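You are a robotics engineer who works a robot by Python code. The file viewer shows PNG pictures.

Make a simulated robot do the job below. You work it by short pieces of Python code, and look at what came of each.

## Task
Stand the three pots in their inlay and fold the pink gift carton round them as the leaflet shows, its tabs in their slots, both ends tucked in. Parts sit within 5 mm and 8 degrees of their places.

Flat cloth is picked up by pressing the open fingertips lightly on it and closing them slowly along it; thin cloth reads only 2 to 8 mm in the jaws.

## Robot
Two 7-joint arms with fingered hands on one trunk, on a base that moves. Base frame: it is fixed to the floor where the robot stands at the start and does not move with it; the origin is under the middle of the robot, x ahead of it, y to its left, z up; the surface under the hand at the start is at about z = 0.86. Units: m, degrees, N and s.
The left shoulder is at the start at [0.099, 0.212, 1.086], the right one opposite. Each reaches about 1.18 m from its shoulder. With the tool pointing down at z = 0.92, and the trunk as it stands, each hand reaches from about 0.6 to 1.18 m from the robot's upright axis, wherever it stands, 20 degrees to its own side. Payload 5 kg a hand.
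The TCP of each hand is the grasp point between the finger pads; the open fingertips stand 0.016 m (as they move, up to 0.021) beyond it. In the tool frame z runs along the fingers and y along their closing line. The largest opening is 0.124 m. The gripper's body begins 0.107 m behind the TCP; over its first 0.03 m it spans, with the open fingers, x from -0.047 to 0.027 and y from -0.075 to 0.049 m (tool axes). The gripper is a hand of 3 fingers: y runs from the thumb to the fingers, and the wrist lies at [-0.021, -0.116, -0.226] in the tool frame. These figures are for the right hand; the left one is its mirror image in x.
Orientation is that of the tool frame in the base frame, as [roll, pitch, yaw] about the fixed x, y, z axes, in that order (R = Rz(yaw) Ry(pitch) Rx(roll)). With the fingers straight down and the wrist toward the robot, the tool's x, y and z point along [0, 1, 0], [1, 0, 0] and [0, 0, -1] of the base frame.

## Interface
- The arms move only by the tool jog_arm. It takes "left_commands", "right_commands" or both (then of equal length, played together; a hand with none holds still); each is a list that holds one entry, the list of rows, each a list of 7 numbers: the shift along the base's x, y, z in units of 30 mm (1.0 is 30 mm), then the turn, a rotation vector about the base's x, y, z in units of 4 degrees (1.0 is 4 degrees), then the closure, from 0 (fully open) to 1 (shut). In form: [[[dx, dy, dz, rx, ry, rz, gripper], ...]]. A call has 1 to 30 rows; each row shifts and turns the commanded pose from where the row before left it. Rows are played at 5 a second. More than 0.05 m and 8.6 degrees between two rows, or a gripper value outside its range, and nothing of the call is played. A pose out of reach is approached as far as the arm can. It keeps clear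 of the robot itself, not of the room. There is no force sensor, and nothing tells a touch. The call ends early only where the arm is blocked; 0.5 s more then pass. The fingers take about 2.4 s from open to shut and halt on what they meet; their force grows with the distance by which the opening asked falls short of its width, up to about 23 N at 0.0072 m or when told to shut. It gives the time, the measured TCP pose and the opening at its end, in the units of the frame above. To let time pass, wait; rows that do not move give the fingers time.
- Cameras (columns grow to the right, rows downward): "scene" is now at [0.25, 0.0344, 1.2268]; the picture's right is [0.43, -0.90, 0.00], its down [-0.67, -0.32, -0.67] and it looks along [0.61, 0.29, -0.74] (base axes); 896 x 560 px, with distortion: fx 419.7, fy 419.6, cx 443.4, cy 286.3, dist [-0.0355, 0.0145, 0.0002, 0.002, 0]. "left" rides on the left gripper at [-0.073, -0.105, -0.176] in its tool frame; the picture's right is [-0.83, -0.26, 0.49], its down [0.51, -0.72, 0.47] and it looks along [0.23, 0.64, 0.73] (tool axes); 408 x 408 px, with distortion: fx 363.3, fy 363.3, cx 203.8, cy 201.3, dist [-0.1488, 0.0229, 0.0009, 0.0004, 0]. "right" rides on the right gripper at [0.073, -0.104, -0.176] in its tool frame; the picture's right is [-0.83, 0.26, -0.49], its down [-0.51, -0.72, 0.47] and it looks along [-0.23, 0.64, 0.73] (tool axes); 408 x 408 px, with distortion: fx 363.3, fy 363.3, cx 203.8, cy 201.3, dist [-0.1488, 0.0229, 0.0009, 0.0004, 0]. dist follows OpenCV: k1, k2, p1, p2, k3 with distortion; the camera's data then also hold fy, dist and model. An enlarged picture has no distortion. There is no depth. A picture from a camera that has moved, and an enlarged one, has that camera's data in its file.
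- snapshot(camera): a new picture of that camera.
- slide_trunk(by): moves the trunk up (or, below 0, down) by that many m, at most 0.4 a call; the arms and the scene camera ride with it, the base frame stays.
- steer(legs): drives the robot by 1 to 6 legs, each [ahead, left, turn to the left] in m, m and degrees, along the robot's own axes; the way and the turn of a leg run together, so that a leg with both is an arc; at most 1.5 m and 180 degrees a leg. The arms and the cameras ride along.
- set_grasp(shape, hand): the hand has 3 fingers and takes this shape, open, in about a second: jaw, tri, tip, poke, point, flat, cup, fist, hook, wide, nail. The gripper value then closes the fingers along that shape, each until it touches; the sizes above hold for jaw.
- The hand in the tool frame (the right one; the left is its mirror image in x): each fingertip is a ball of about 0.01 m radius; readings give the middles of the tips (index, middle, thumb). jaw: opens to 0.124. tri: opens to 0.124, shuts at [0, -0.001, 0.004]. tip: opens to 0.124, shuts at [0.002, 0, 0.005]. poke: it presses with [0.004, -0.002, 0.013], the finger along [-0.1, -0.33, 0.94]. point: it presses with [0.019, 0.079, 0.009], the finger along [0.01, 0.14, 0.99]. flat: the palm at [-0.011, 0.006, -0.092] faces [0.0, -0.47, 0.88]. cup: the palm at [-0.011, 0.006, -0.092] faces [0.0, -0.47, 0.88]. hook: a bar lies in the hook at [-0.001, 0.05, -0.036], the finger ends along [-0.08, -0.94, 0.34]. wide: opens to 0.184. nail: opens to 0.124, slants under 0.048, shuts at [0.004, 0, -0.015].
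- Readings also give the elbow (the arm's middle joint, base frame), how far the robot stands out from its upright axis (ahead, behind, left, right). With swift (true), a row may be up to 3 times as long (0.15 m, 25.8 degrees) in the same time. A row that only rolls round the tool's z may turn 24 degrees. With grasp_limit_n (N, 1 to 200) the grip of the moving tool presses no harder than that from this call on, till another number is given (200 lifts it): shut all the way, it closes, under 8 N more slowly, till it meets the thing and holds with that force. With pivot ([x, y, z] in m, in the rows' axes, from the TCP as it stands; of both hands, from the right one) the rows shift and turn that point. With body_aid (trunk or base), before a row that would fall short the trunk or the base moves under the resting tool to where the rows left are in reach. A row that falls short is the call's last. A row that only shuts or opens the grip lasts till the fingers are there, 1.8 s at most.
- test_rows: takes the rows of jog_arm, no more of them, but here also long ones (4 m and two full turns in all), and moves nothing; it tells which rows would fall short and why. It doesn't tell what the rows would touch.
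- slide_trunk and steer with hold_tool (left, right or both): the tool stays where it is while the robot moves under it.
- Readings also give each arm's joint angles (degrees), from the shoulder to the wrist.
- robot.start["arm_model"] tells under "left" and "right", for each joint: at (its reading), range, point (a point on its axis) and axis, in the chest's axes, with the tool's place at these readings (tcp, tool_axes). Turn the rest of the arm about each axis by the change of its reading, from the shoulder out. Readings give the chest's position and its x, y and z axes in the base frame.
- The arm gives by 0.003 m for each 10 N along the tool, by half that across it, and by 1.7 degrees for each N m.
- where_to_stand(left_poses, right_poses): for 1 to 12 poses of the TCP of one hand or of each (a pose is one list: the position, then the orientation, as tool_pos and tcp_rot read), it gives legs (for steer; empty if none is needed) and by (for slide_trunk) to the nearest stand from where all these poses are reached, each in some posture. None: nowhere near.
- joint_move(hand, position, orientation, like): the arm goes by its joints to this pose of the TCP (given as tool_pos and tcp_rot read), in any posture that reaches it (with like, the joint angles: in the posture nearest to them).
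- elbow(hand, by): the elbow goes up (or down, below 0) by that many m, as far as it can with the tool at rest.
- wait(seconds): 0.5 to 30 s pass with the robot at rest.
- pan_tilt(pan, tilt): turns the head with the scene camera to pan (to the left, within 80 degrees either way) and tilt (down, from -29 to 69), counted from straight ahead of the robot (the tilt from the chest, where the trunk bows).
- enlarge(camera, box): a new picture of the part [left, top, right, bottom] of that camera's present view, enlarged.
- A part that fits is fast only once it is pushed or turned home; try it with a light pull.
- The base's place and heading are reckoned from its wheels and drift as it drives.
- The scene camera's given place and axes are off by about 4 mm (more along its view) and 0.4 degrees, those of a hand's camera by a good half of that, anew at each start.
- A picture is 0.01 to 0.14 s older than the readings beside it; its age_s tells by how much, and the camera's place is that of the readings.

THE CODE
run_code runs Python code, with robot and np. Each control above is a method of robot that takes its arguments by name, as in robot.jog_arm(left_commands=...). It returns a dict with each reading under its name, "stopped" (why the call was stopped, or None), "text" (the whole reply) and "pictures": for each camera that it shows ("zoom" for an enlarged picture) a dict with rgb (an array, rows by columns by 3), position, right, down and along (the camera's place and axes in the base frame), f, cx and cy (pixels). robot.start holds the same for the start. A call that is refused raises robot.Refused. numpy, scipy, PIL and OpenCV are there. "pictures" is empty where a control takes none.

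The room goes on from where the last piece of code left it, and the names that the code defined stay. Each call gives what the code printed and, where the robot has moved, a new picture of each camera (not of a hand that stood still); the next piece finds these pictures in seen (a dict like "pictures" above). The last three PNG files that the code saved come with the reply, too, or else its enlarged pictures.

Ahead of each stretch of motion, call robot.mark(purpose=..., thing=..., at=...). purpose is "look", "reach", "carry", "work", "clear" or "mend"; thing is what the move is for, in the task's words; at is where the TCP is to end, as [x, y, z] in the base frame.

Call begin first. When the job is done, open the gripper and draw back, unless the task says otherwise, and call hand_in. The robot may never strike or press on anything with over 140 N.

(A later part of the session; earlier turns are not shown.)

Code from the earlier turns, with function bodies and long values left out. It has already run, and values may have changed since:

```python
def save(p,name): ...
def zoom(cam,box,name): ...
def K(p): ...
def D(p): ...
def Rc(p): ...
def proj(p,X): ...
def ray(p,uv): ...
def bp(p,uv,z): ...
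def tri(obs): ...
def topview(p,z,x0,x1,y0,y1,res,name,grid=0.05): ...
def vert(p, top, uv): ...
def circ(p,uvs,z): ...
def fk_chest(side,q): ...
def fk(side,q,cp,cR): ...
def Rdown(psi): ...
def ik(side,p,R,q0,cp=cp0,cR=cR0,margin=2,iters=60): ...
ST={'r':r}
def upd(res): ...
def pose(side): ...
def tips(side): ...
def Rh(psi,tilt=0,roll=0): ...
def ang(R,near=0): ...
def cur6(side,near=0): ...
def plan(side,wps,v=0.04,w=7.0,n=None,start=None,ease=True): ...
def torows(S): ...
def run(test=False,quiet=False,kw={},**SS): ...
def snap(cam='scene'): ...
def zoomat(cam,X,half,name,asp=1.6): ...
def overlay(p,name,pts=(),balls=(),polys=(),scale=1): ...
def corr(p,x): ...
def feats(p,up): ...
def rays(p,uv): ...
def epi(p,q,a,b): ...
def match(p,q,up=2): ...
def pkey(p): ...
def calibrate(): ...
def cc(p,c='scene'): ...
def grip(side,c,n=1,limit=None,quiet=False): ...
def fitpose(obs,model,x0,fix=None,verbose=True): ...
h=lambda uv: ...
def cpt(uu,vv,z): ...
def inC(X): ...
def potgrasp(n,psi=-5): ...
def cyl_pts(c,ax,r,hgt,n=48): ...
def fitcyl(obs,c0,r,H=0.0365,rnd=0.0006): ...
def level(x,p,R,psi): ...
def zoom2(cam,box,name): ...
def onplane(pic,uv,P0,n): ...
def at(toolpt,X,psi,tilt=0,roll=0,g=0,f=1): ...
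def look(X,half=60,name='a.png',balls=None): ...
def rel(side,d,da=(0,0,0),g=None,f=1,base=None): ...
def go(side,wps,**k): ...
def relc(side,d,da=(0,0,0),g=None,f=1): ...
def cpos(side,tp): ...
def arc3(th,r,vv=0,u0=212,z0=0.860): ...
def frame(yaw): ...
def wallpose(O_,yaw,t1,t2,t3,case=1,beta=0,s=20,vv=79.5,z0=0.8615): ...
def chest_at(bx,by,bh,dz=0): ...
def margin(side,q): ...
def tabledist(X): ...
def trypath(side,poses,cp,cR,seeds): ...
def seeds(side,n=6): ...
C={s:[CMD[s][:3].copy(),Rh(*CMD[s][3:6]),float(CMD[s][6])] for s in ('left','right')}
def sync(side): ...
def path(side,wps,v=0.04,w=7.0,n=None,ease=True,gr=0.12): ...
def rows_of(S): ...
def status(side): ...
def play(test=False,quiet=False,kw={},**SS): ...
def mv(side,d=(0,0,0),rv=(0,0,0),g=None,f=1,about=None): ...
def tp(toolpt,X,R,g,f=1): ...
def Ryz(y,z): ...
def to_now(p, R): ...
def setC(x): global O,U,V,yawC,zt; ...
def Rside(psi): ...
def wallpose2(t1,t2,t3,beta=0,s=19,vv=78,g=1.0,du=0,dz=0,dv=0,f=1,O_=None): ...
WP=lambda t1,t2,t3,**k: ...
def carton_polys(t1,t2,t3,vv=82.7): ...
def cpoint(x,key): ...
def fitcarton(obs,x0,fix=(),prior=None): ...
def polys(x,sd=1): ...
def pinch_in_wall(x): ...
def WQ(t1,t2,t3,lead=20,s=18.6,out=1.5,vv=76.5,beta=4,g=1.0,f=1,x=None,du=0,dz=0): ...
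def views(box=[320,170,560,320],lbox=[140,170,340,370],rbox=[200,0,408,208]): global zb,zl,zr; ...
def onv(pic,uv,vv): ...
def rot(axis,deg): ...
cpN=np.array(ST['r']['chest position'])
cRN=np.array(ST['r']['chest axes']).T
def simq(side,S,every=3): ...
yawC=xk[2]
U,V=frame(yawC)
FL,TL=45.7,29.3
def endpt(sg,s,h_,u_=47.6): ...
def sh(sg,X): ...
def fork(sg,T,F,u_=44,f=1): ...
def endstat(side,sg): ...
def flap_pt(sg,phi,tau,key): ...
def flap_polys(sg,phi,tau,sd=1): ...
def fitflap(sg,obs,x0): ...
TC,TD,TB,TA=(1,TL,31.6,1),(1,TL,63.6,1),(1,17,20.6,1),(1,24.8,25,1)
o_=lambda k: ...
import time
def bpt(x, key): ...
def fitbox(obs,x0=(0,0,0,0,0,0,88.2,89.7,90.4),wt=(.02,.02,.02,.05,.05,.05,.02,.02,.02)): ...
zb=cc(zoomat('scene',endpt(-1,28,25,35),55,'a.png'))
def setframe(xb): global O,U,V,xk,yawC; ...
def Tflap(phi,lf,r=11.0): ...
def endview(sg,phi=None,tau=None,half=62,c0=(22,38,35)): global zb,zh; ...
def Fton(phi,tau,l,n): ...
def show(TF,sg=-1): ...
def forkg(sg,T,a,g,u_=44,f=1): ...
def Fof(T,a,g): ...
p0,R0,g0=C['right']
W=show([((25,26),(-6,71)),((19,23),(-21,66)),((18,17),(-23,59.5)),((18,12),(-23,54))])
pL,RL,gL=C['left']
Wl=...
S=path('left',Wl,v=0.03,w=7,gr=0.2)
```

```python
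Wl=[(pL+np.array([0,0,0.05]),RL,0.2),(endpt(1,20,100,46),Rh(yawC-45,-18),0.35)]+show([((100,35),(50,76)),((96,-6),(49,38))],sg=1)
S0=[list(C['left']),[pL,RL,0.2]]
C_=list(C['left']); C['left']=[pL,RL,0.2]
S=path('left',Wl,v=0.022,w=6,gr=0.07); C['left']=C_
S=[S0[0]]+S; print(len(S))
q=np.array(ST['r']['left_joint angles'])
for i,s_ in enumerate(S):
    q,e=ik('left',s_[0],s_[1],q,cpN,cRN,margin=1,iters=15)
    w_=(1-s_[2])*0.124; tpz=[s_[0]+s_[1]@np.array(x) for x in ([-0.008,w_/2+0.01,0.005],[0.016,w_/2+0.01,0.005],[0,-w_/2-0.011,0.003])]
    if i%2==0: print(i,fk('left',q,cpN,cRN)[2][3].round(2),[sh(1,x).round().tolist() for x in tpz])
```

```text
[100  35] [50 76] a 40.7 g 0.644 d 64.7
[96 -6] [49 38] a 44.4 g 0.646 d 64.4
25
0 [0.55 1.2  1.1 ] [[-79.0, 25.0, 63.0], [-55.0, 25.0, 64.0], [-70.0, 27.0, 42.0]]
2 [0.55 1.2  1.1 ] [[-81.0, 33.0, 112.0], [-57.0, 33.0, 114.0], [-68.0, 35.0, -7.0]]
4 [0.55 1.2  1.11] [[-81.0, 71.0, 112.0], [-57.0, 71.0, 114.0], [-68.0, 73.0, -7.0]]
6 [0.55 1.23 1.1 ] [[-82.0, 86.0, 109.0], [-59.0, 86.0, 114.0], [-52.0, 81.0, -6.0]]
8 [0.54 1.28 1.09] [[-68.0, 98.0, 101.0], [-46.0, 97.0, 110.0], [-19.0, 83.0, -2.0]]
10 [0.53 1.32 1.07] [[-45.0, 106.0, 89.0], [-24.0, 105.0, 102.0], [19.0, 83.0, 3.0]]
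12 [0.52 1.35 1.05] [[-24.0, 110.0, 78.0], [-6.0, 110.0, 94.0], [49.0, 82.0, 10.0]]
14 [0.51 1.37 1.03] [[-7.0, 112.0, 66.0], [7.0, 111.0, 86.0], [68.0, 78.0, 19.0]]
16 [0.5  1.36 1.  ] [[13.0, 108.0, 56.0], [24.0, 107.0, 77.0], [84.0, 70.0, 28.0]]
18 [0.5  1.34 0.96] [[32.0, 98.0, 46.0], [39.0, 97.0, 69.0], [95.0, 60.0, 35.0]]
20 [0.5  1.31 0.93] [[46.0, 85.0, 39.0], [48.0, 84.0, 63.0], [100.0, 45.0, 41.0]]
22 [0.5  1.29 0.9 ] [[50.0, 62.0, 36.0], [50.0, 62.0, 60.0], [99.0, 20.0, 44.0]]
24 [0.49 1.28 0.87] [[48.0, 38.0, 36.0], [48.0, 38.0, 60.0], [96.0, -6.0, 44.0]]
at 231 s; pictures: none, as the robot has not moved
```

```python
Wl=[(pL+np.array([0,0,0.046]),RL,0.2),(endpt(1,15,85,46),Rh(yawC-45,-18),0.35)]+show([((99,28),(50,68)),((96,-6),(49,38))],sg=1)
C_=list(C['left']); C['left']=[pL,RL,0.2]
S=path('left',Wl,v=0.022,w=6,gr=0.07); C['left']=C_
S=[C_]+S
robot.mark(purpose='reach',thing='left end tongue',at=Wl[-1][0].tolist())
play(left=S)
time.sleep(0.4)
endstat('left',1); status('right'); endview(1,0,0,half=60,c0=(35,15,35))
zs=cc(zoomat('scene',cpt(40,0,0.885),90,'d.png'))
```

```text
[99 28] [50 68] a 40.6 g 0.655 d 63.3
[96 -6] [49 38] a 44.4 g 0.646 d 64.4
left tcp [0.5955 0.7904 0.8817] err mm [-0.   0.5  1.6] deg [ 0.2 -0.1  0.3] gap 0.0441 q [95.1, 46.4, -54.9, 80.1, 146.7, -77.5, -80.7]
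   tips tool [[-0.0083, 0.0319, 0.0049], [0.0147, 0.032, 0.005], [0.0, -0.033, 0.0042]] carton [[35.5, 131.9, 900.4], [58.5, 131.8, 900.4], [43.5, 178.9, 855.7]]
left index,middle,thumb (s,h,u) [[48.9, 39.7, 35.5], [48.8, 39.7, 58.5], [95.9, -5.0, 43.5]] a 44.2
right tcp [0.4313 0.616  0.9018] err mm [-0.8  2.9  4.8] deg [-0.4 -0.9  0.3] gap 0.0385 q [65.3, 39.8, -18.7, 109.2, 112.6, -57.3, -50.9]
   tips tool [[0.008, 0.0281, 0.0052], [-0.0157, 0.0284, 0.005], [0.0008, -0.0303, 0.0042]] carton [[33.1, -58.6, 918.9], [56.8, -58.4, 919.6], [41.1, -98.7, 876.6]]
at 237 s; pictures: scene, left, b.png, c.png, d.png
```

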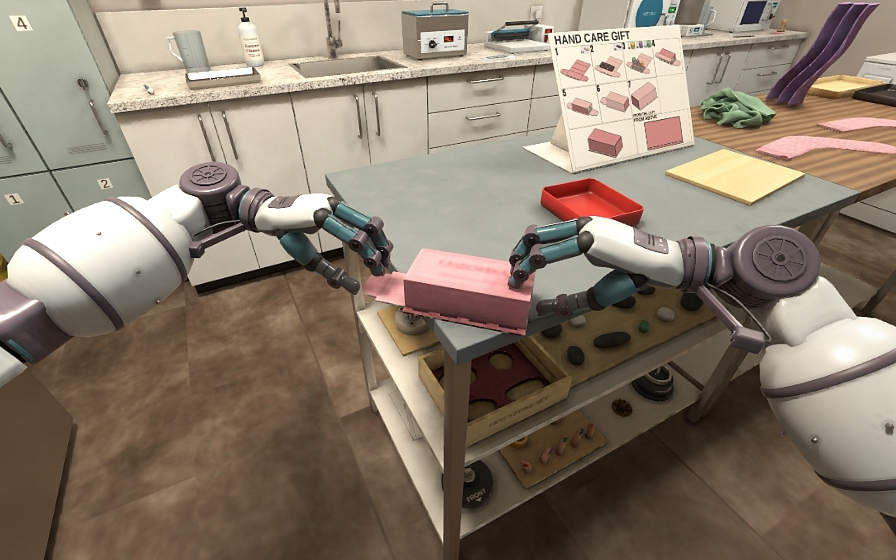

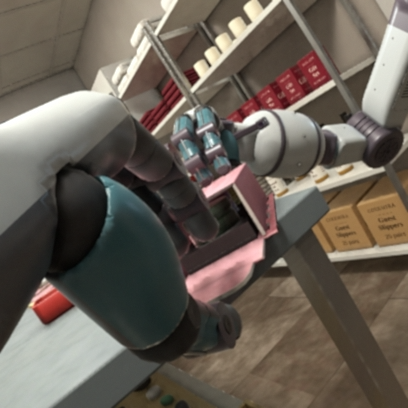

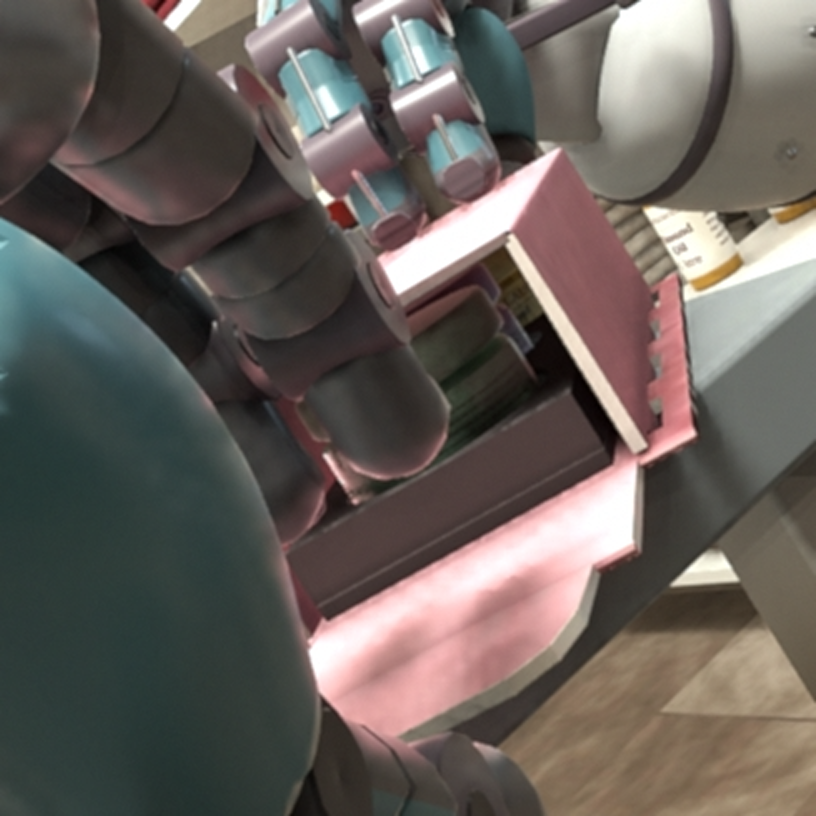

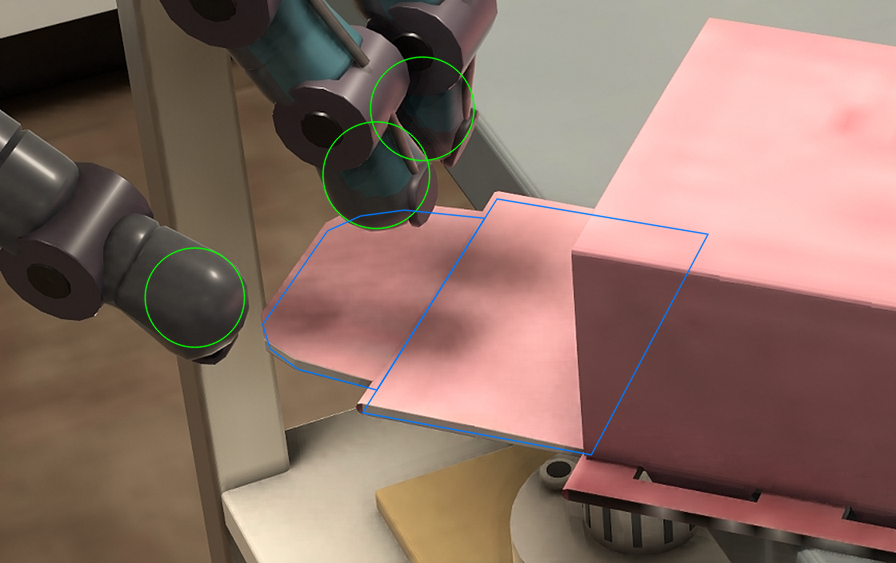

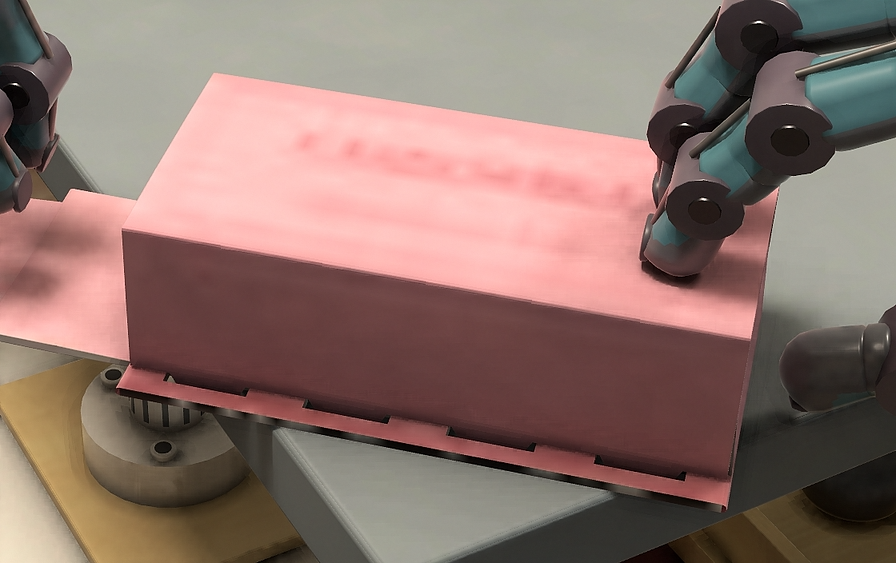

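```python
W=show([((86,-15),(43,27)),((73,-16),(36,17)),((72,-13),(36,11)),((71,-3),(36.5,10.5)),((66.5,3),(37,10.5)),((61,5),(37,11))],sg=1)
W=[W[0]+(),W[1]]+[w_[:3]+(0.6,) for w_ in W[2:]]
S=path('left',W,v=0.009,w=5,gr=0.05); print(len(S))
robot.mark(purpose='work',thing='left end tongue',at=W[-1][0].tolist())
play(left=S,kw={'grasp_limit_n':200})
time.sleep(0.6)
endstat('left',1); status('right'); endview(1,2,68,half=55,c0=(30,20,35))
```

```text
[ 86 -15] [43 27] a 45.8 g 0.681 d 60.1
[ 73 -16] [36 17] a 43.5 g 0.766 d 49.6
[ 72 -13] [36 11] a 35.7 g 0.817 d 43.3
[71 -3] [36.5 10.5] a 23.7 g 0.867 d 37.0
[66.5  3. ] [37.  10.5] a 17.1 g 0.92 d 30.4
[61  5] [37 11] a 17.5 g 0.966 d 24.7
17
left tcp [0.5803 0.7739 0.8748] err mm [2.  2.6 2. ] deg [ 0.5 -0.6  0.4] gap 0.0136 q [106.2, 45.9, -63.4, 88.8, 123.8, -76.2, -64.8]
   tips tool [[-0.0073, 0.0086, 0.0027], [0.0165, 0.013, 0.0019], [-0.0011, -0.0083, 0.0007]] carton [[36.4, 126.7, 874.7], [60.2, 122.9, 876.8], [42.5, 143.5, 871.7]]
left index,middle,thumb (s,h,u) [[43.7, 14.0, 36.4], [39.9, 16.1, 60.2], [60.5, 11.0, 42.5]] a 16.8
right tcp [0.4311 0.616  0.9022] err mm [-1.   2.9  5.2] deg [-0.2 -1.   0.3] gap 0.038 q [65.3, 39.8, -18.6, 109.2, 112.6, -57.3, -50.8]
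   tips tool [[0.008, 0.0296, 0.0056], [-0.0157, 0.0284, 0.005], [0.0008, -0.0303, 0.0042]] carton [[32.9, -57.5, 920.2], [56.6, -58.6, 920.1], [41.0, -98.8, 877.0]]
at 241 s; pictures: scene, left, a.png, b.png, c.png
```

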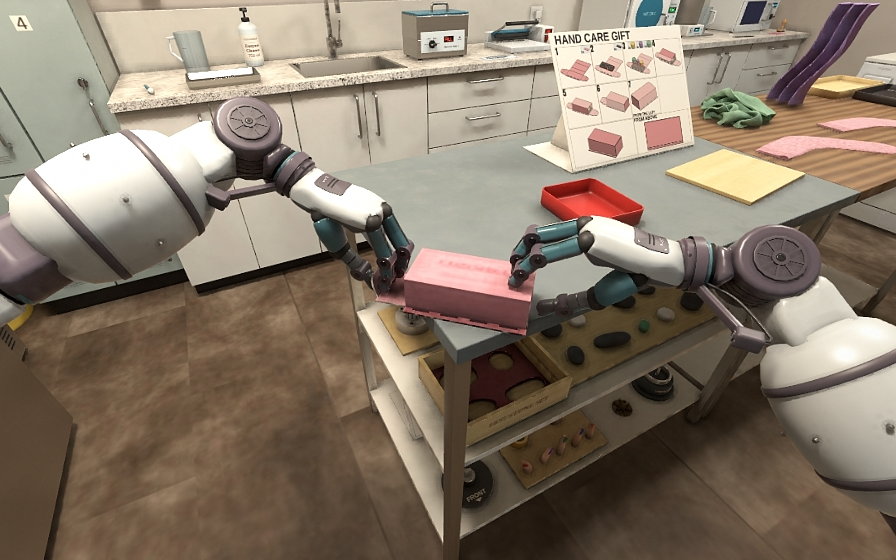

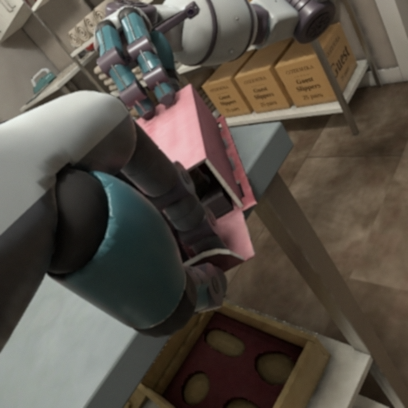

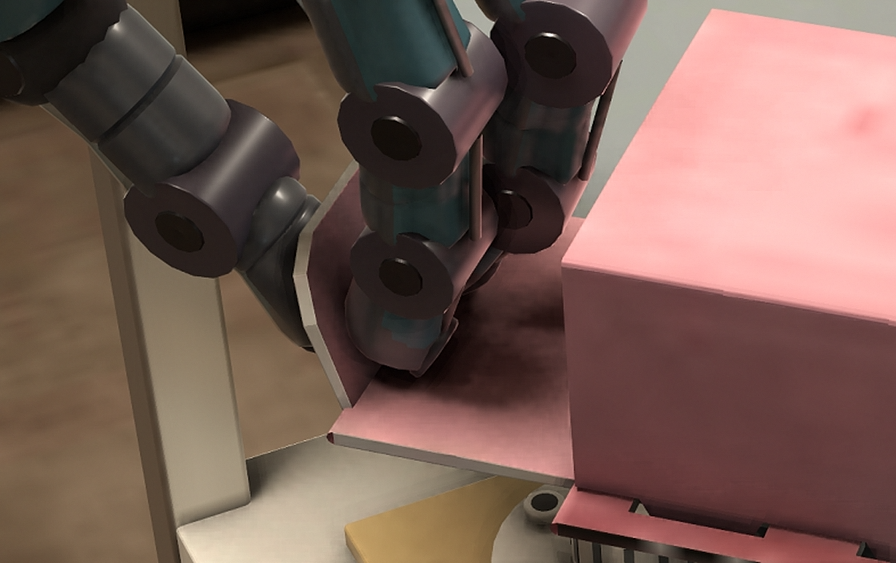

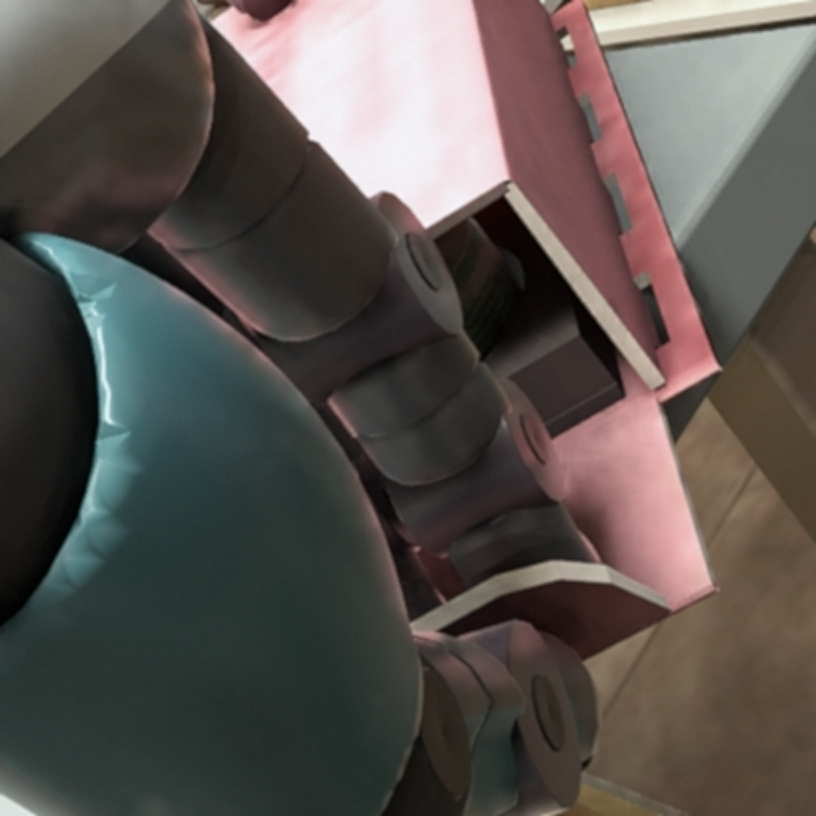

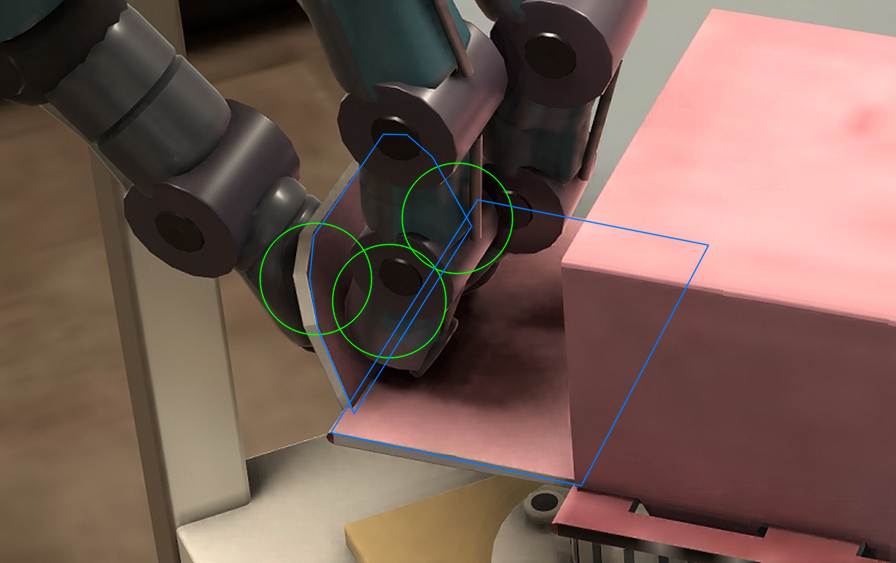

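```python
W=show([((71,1),(38,14)),((79,2),(47,30))],sg=1)
S=path('left',W,v=0.007,w=4.5,gr=0.04); print(len(S))
robot.mark(purpose='work',thing='left end tongue',at=W[-1][0].tolist())
play(left=S)
time.sleep(0.6)
endstat('left',1); endview(1,1,35,half=55,c0=(35,15,35))
```

```text
[71  1] [38 14] a 23.9 g 0.88 d 35.5
[79  2] [47 30] a 43.2 g 0.823 d 42.5
10
left tcp [0.5911 0.7823 0.8806] err mm [ 2.1 -0.5  0.4] deg [ 0.1 -0.2  0.1] gap 0.0203 q [94.2, 45.4, -52.8, 81.0, 143.7, -77.5, -78.8]
   tips tool [[-0.0075, 0.0201, 0.0045], [0.0161, 0.0207, 0.004], [-0.0004, -0.0207, 0.0046]] carton [[38.4, 131.5, 891.0], [62.0, 131.4, 891.8], [45.5, 161.2, 863.1]]
left index,middle,thumb (s,h,u) [[48.5, 30.3, 38.4], [48.4, 31.1, 62.0], [78.2, 2.4, 45.5]] a 43.0
at 245 s; pictures: scene, left, a.png, b.png, c.png
```

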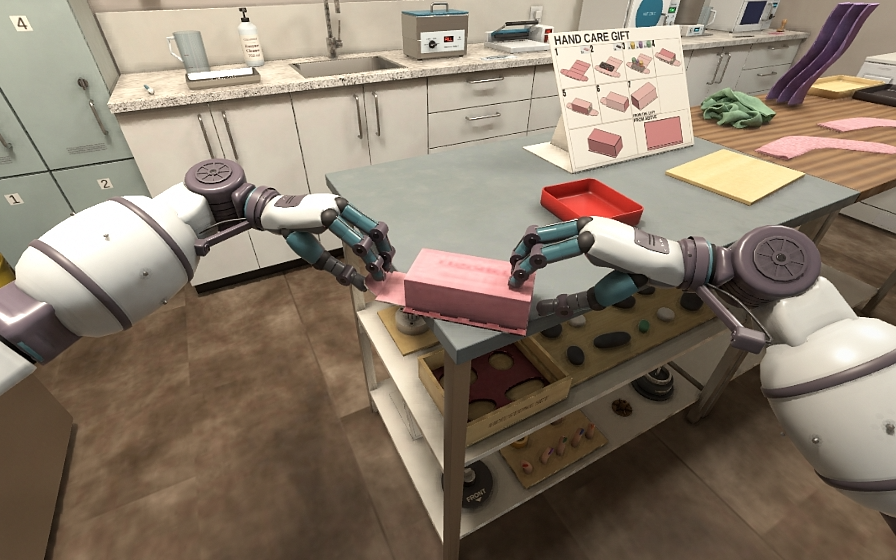

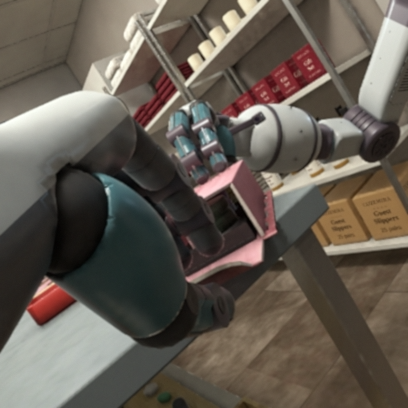

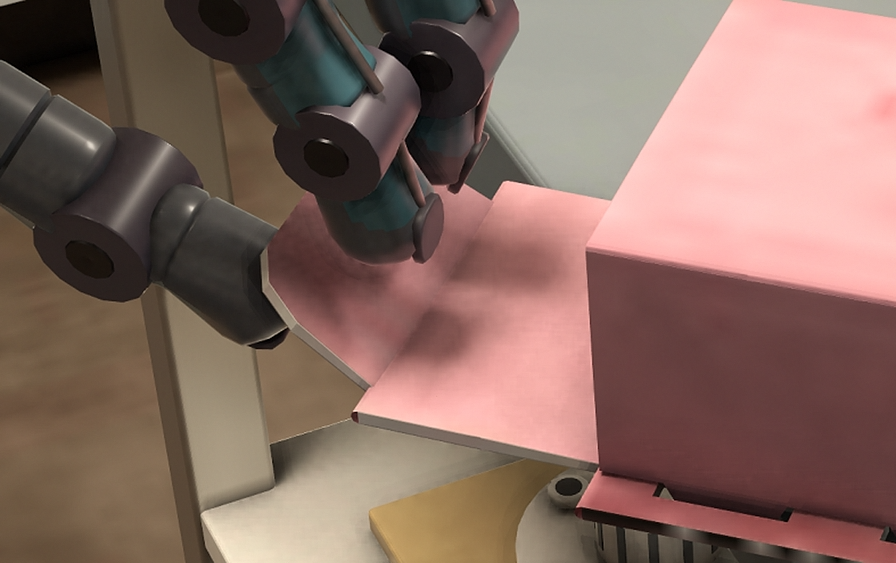

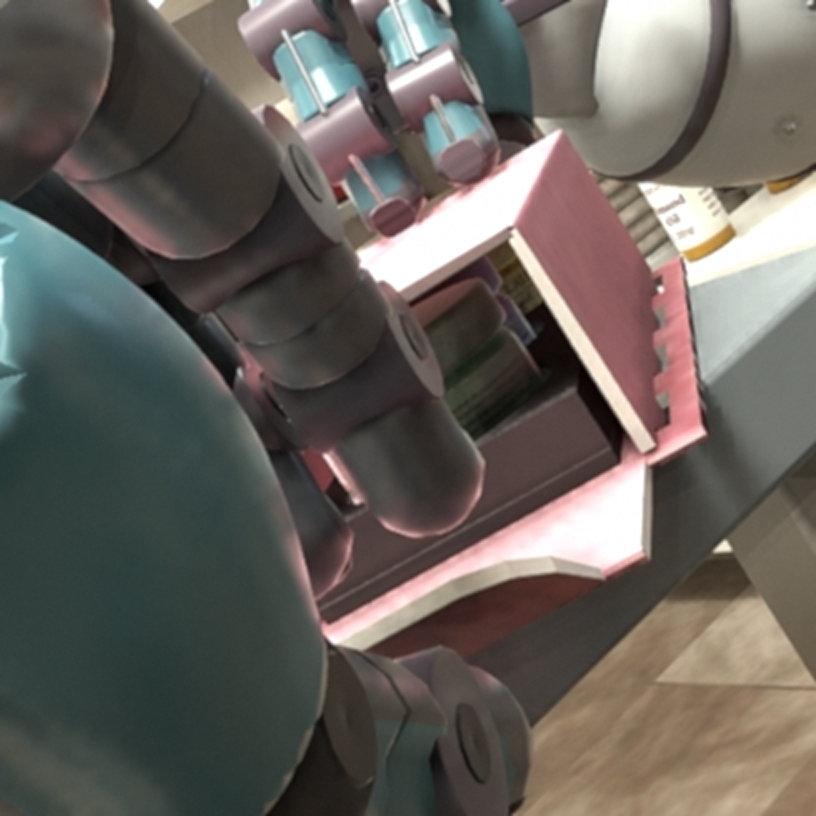

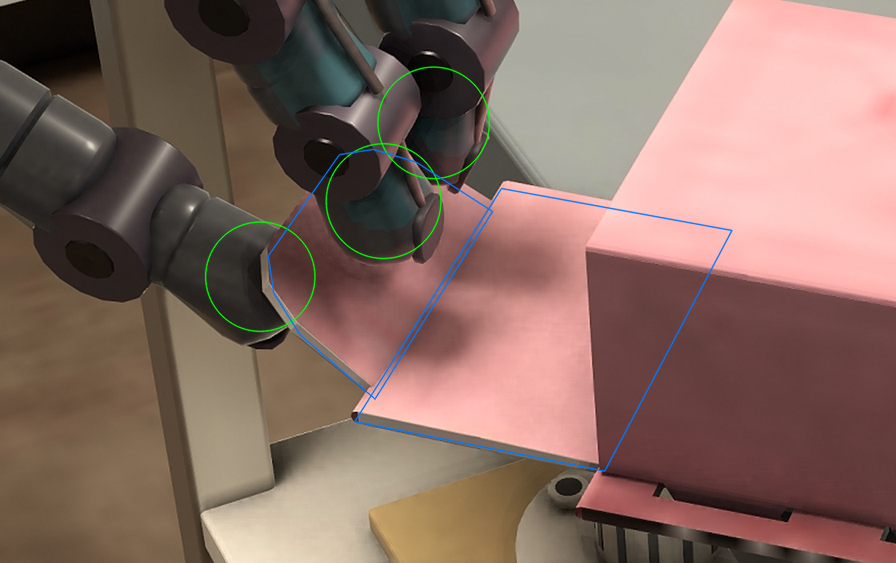

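```python
Ts=[(76,8.5),(73,14.5),(68,18.5),(62,20.7),(56,21.2),(46.5,20.3)]
W=show([(T,(T[0]-28.5+(0 if i<5 else 1.5),T[1]+28)) for i,T in enumerate(Ts)],sg=1)
g0=C['left'][2]
W=[forkg(1,T,a,g0) for T,a in zip(Ts,[44,44,44,45,46,48])]
print(Fof(Ts[-1],48,g0))
S=path('left',W,v=0.0045,w=4); print(len(S))
robot.mark(purpose='work',thing='left end tongue',at=W[-1][0].tolist())
play(left=S)
time.sleep(0.5)
endstat('left',1); status('right'); endview(1,3,108,half=55,c0=(30,22,35))
```

```text
[76.   8.5] [47.5 36.5] a 46.6 g 0.843 d 40.0
[73.  14.5] [44.5 42.5] a 46.6 g 0.843 d 40.0
[68.  18.5] [39.5 46.5] a 46.6 g 0.843 d 40.0
[62.  20.7] [33.5 48.7] a 46.6 g 0.843 d 40.0
[56.  21.2] [27.5 49.2] a 46.6 g 0.843 d 40.0
[46.5 20.3] [19.5 48.3] a 48.3 g 0.852 d 38.9
[17.  50.9]
13
left tcp [0.5717 0.7629 0.9004] err mm [3.7 2.8 0.8] deg [ 0.6 -0.4  0.1] gap 0.021 q [91.5, 43.2, -48.5, 82.9, 144.1, -75.8, -76.4]
   tips tool [[-0.0075, 0.0201, 0.0045], [0.0155, 0.0209, 0.0048], [-0.0005, -0.0244, 0.0043]] carton [[37.4, 104.9, 912.1], [60.4, 104.1, 912.5], [44.3, 135.2, 879.6]]
left index,middle,thumb (s,h,u) [[21.9, 51.4, 37.4], [21.1, 51.8, 60.4], [52.2, 18.9, 44.3]] a 47.3
right tcp [0.4303 0.6146 0.9034] err mm [-1.8  1.5  6.4] deg [-0.3 -0.8  0.3] gap 0.038 q [65.3, 39.9, -18.6, 109.3, 112.6, -57.3, -50.8]
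   tips tool [[0.008, 0.0296, 0.0056], [-0.016, 0.0283, 0.0054], [0.0008, -0.0303, 0.0042]] carton [[33.3, -59.0, 921.3], [57.3, -59.9, 920.8], [41.3, -100.4, 878.2]]
at 248 s; pictures: scene, left, a.png, b.png, c.png
```

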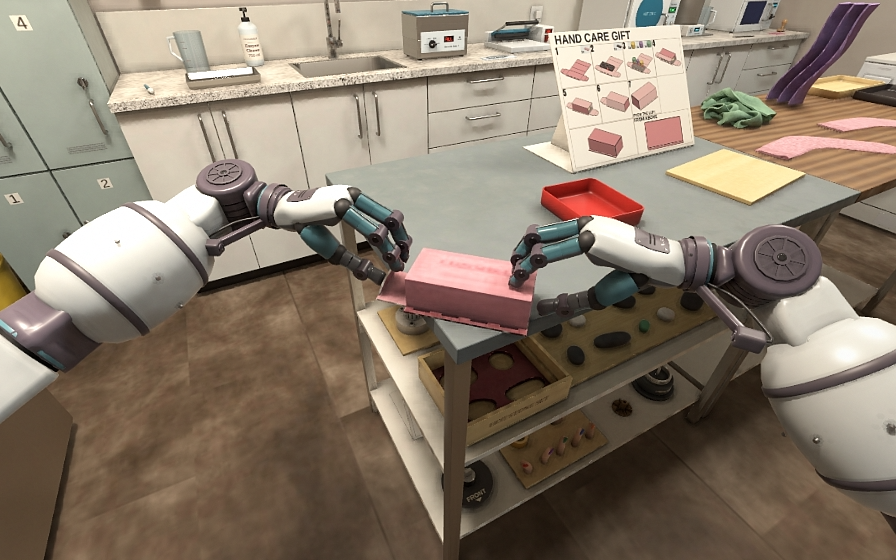

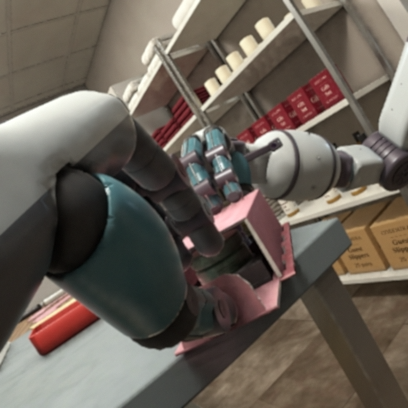

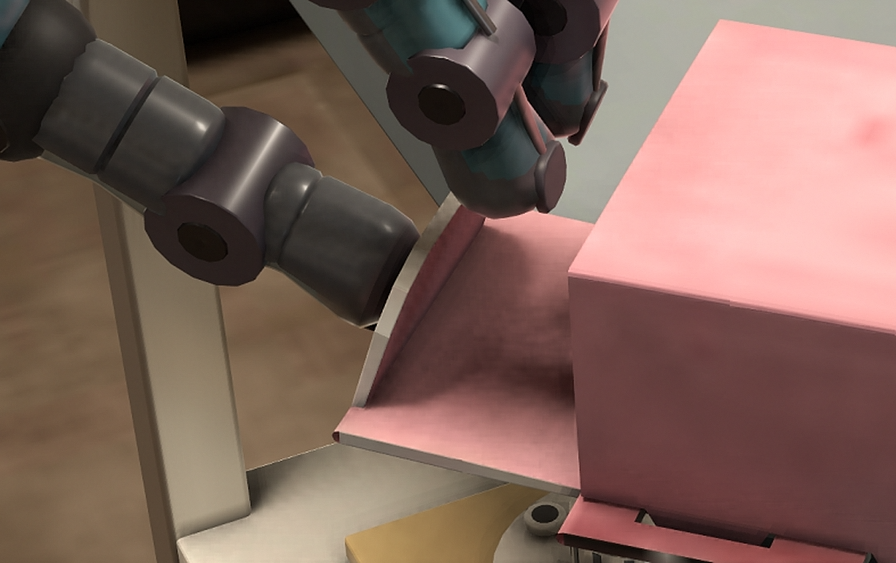

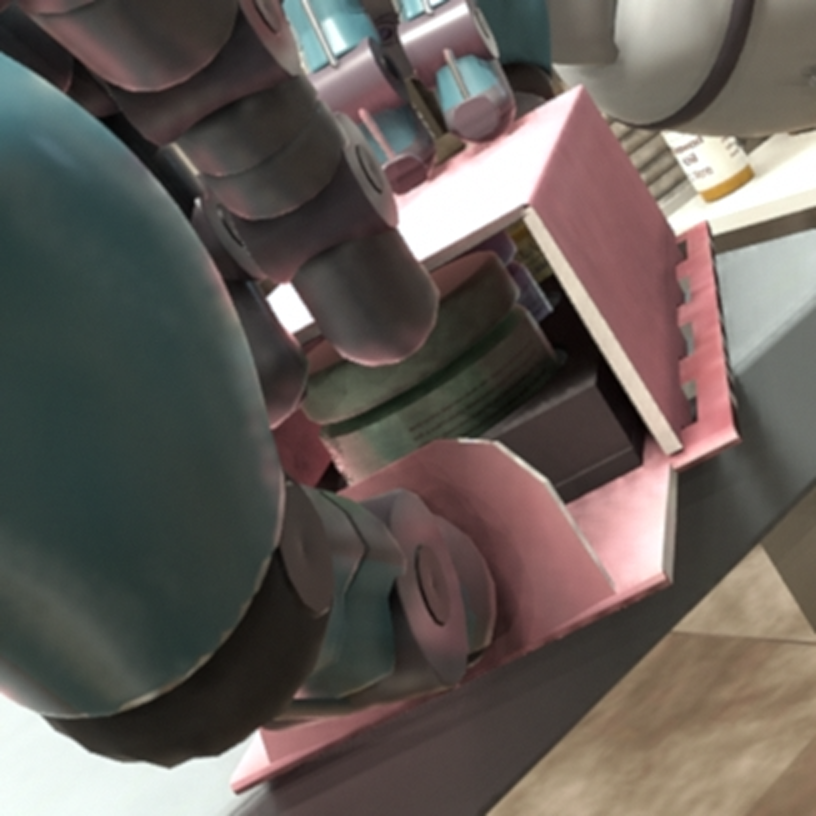

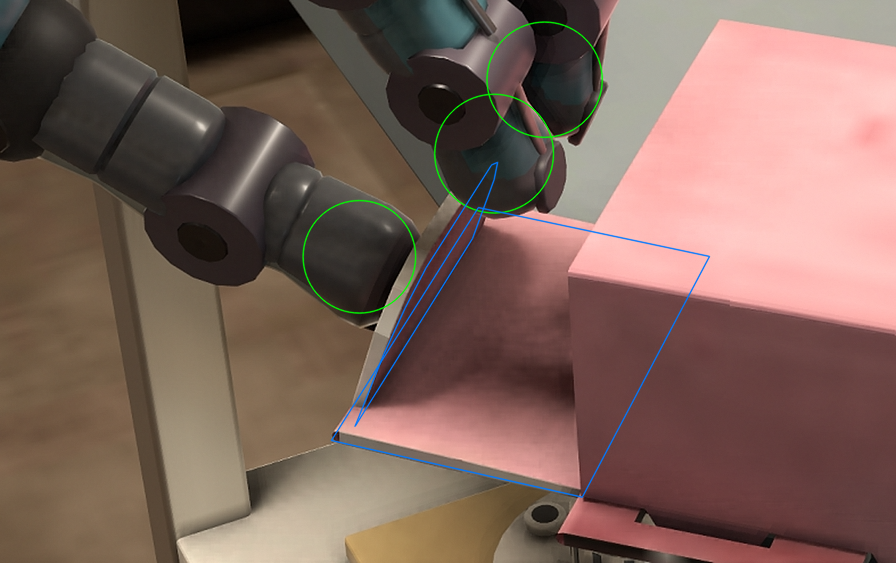

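```python
fitflap(1,[(zb,(0,FL,11.8,1),(338,431)),(zb,TB,(385,337)),(zh,o_(TC),h((497,441))),(zh,o_(TB),h((546,481))),(zh,o_((0,FL,11.8)),h((666,582)))],[4,100])
S=path('left',[forkg(1,(41.5,19.8),51,g0)],v=0.003,w=3)
print(Fof((41.5,19.8),51,g0),len(S))
robot.mark(purpose='work',thing='left end tongue',at=S[-1][0].tolist())
play(left=S)
time.sleep(0.5)
endstat('left',1); status('right'); endview(1,2,112,half=55,c0=(30,22,35))
```

```text
flap 3.7 tongue 110.2 tip [33.7 29.7 47.6] res [1.6 2.9 5.6 2.7 3.3]
[13.6 51.9] 5
left tcp [0.5694 0.7603 0.9001] err mm [4.1 3.2 0.4] deg [ 0.7 -0.6  0.4] gap 0.0224 q [89.2, 42.0, -45.8, 82.5, 144.7, -76.2, -76.8]
   tips tool [[-0.0075, 0.0201, 0.0045], [0.0155, 0.0209, 0.0048], [-0.0011, -0.0218, 0.0029]] carton [[37.5, 102.0, 912.6], [60.5, 101.4, 913.1], [43.7, 130.1, 881.5]]
left index,middle,thumb (s,h,u) [[19.0, 51.9, 37.5], [18.4, 52.4, 60.5], [47.1, 20.8, 43.7]] a 50.1
right tcp [0.4298 0.6126 0.904 ] err mm [-2.3 -0.5  7. ] deg [-0.1 -0.9 -0.1] gap 0.0378 q [65.1, 40.0, -18.4, 109.4, 112.6, -57.0, -50.5]
   tips tool [[0.008, 0.0296, 0.0056], [-0.015, 0.0269, 0.0049], [0.0008, -0.0303, 0.0042]] carton [[34.5, -60.8, 922.0], [57.5, -63.2, 920.8], [42.1, -102.1, 878.8]]
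at 250 s; pictures: scene, left, a.png, b.png, c.png
```

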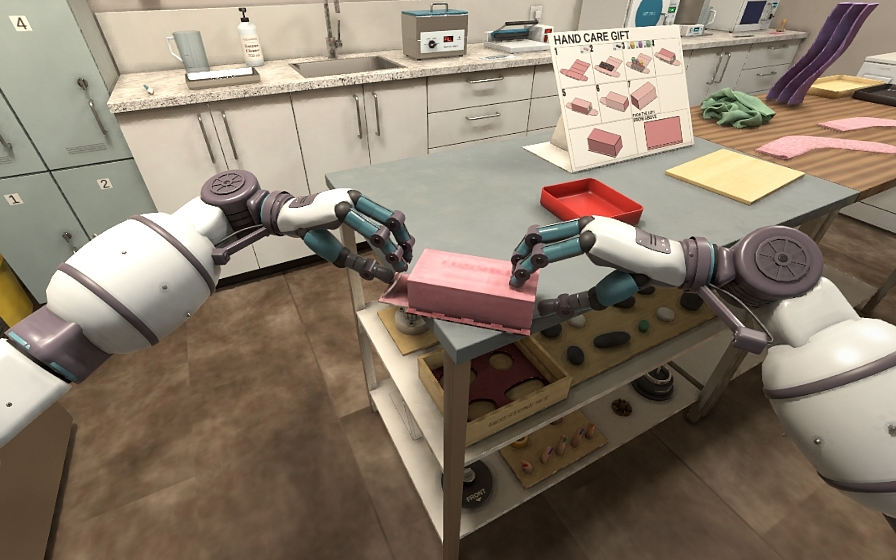

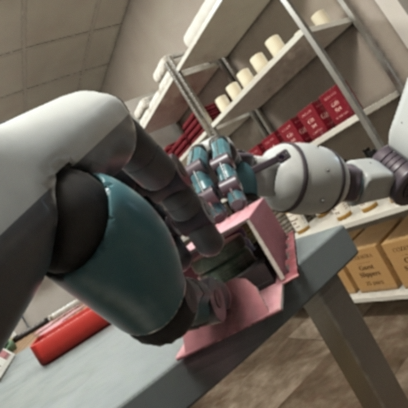

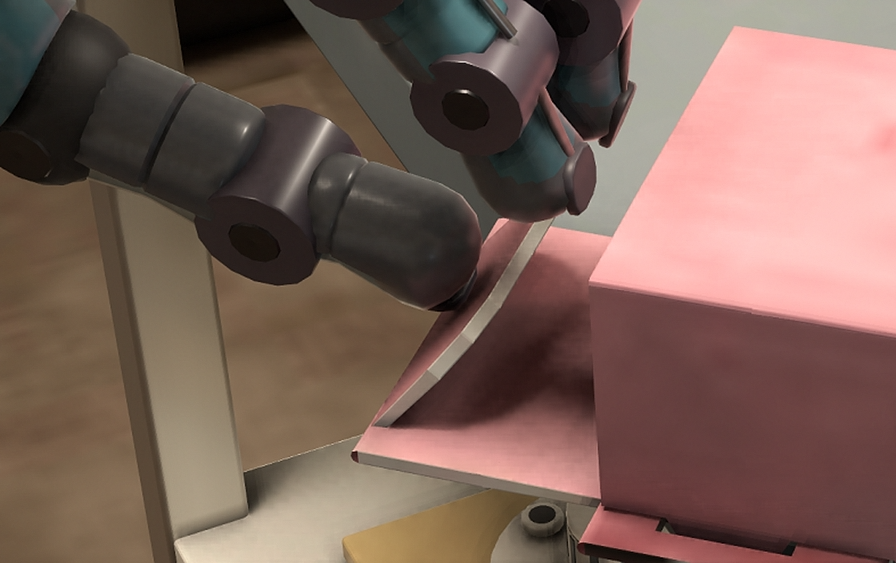

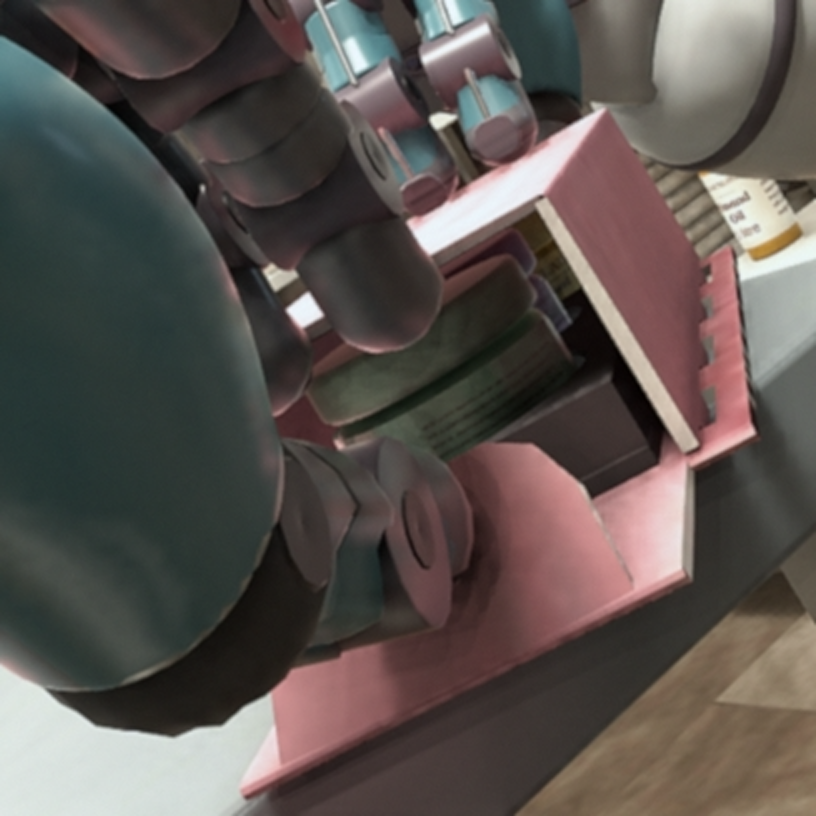

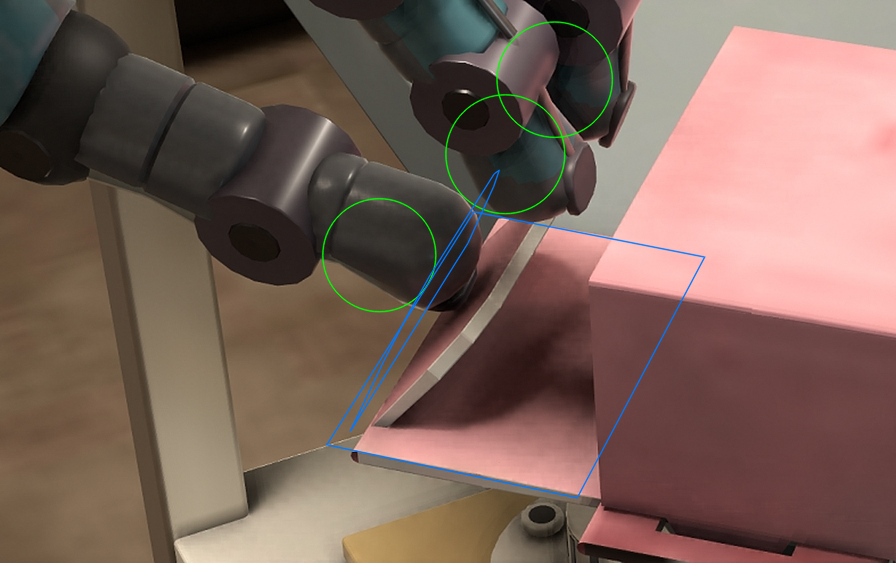

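```python
W=show([((58,18),(29,52)),((68,2),(26,64)),((57,-17),(12,70))],sg=1)
S=path('left',W,v=0.014,w=5,gr=0.05); print(len(S))
robot.mark(purpose='reach',thing='left end flap',at=W[-1][0].tolist())
play(left=S)
time.sleep(0.8)
endstat('left',1); status('right'); endview(1,2,60,half=55,c0=(30,22,35))
zs=cc(zoomat('scene',cpt(40,0,0.885),90,'d.png'))
```

```text
[58 18] [29 52] a 51.5 g 0.805 d 44.7
[68  2] [26 64] a 57.0 g 0.562 d 74.9
[ 57 -17] [12 70] a 63.5 g 0.376 d 97.9
13
left tcp [0.5711 0.7624 0.8908] err mm [ 0.7 -0.3  1.1] deg [ 0.2 -0.2  0.3] gap 0.0661 q [78.3, 33.7, -29.8, 78.6, 144.1, -81.8, -76.9]
   tips tool [[-0.0084, 0.0451, 0.0051], [0.0148, 0.0446, 0.0047], [-0.0011, -0.0455, 0.0043]] carton [[36.4, 96.2, 928.8], [59.6, 96.9, 928.5], [43.5, 137.7, 848.2]]
left index,middle,thumb (s,h,u) [[13.2, 68.1, 36.4], [13.9, 67.8, 59.6], [54.7, -12.5, 43.5]] a 63.3
right tcp [0.4301 0.6124 0.9026] err mm [-2.  -0.7  5.6] deg [-0.  -0.7 -0. ] gap 0.0387 q [65.2, 40.0, -18.6, 109.3, 112.5, -57.0, -50.4]
   tips tool [[0.008, 0.0296, 0.0056], [-0.0148, 0.0297, 0.005], [0.0008, -0.0303, 0.0042]] carton [[34.9, -60.7, 920.6], [57.7, -61.1, 921.3], [42.4, -102.1, 877.4]]
at 253 s; pictures: scene, left, b.png, c.png, d.png
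```

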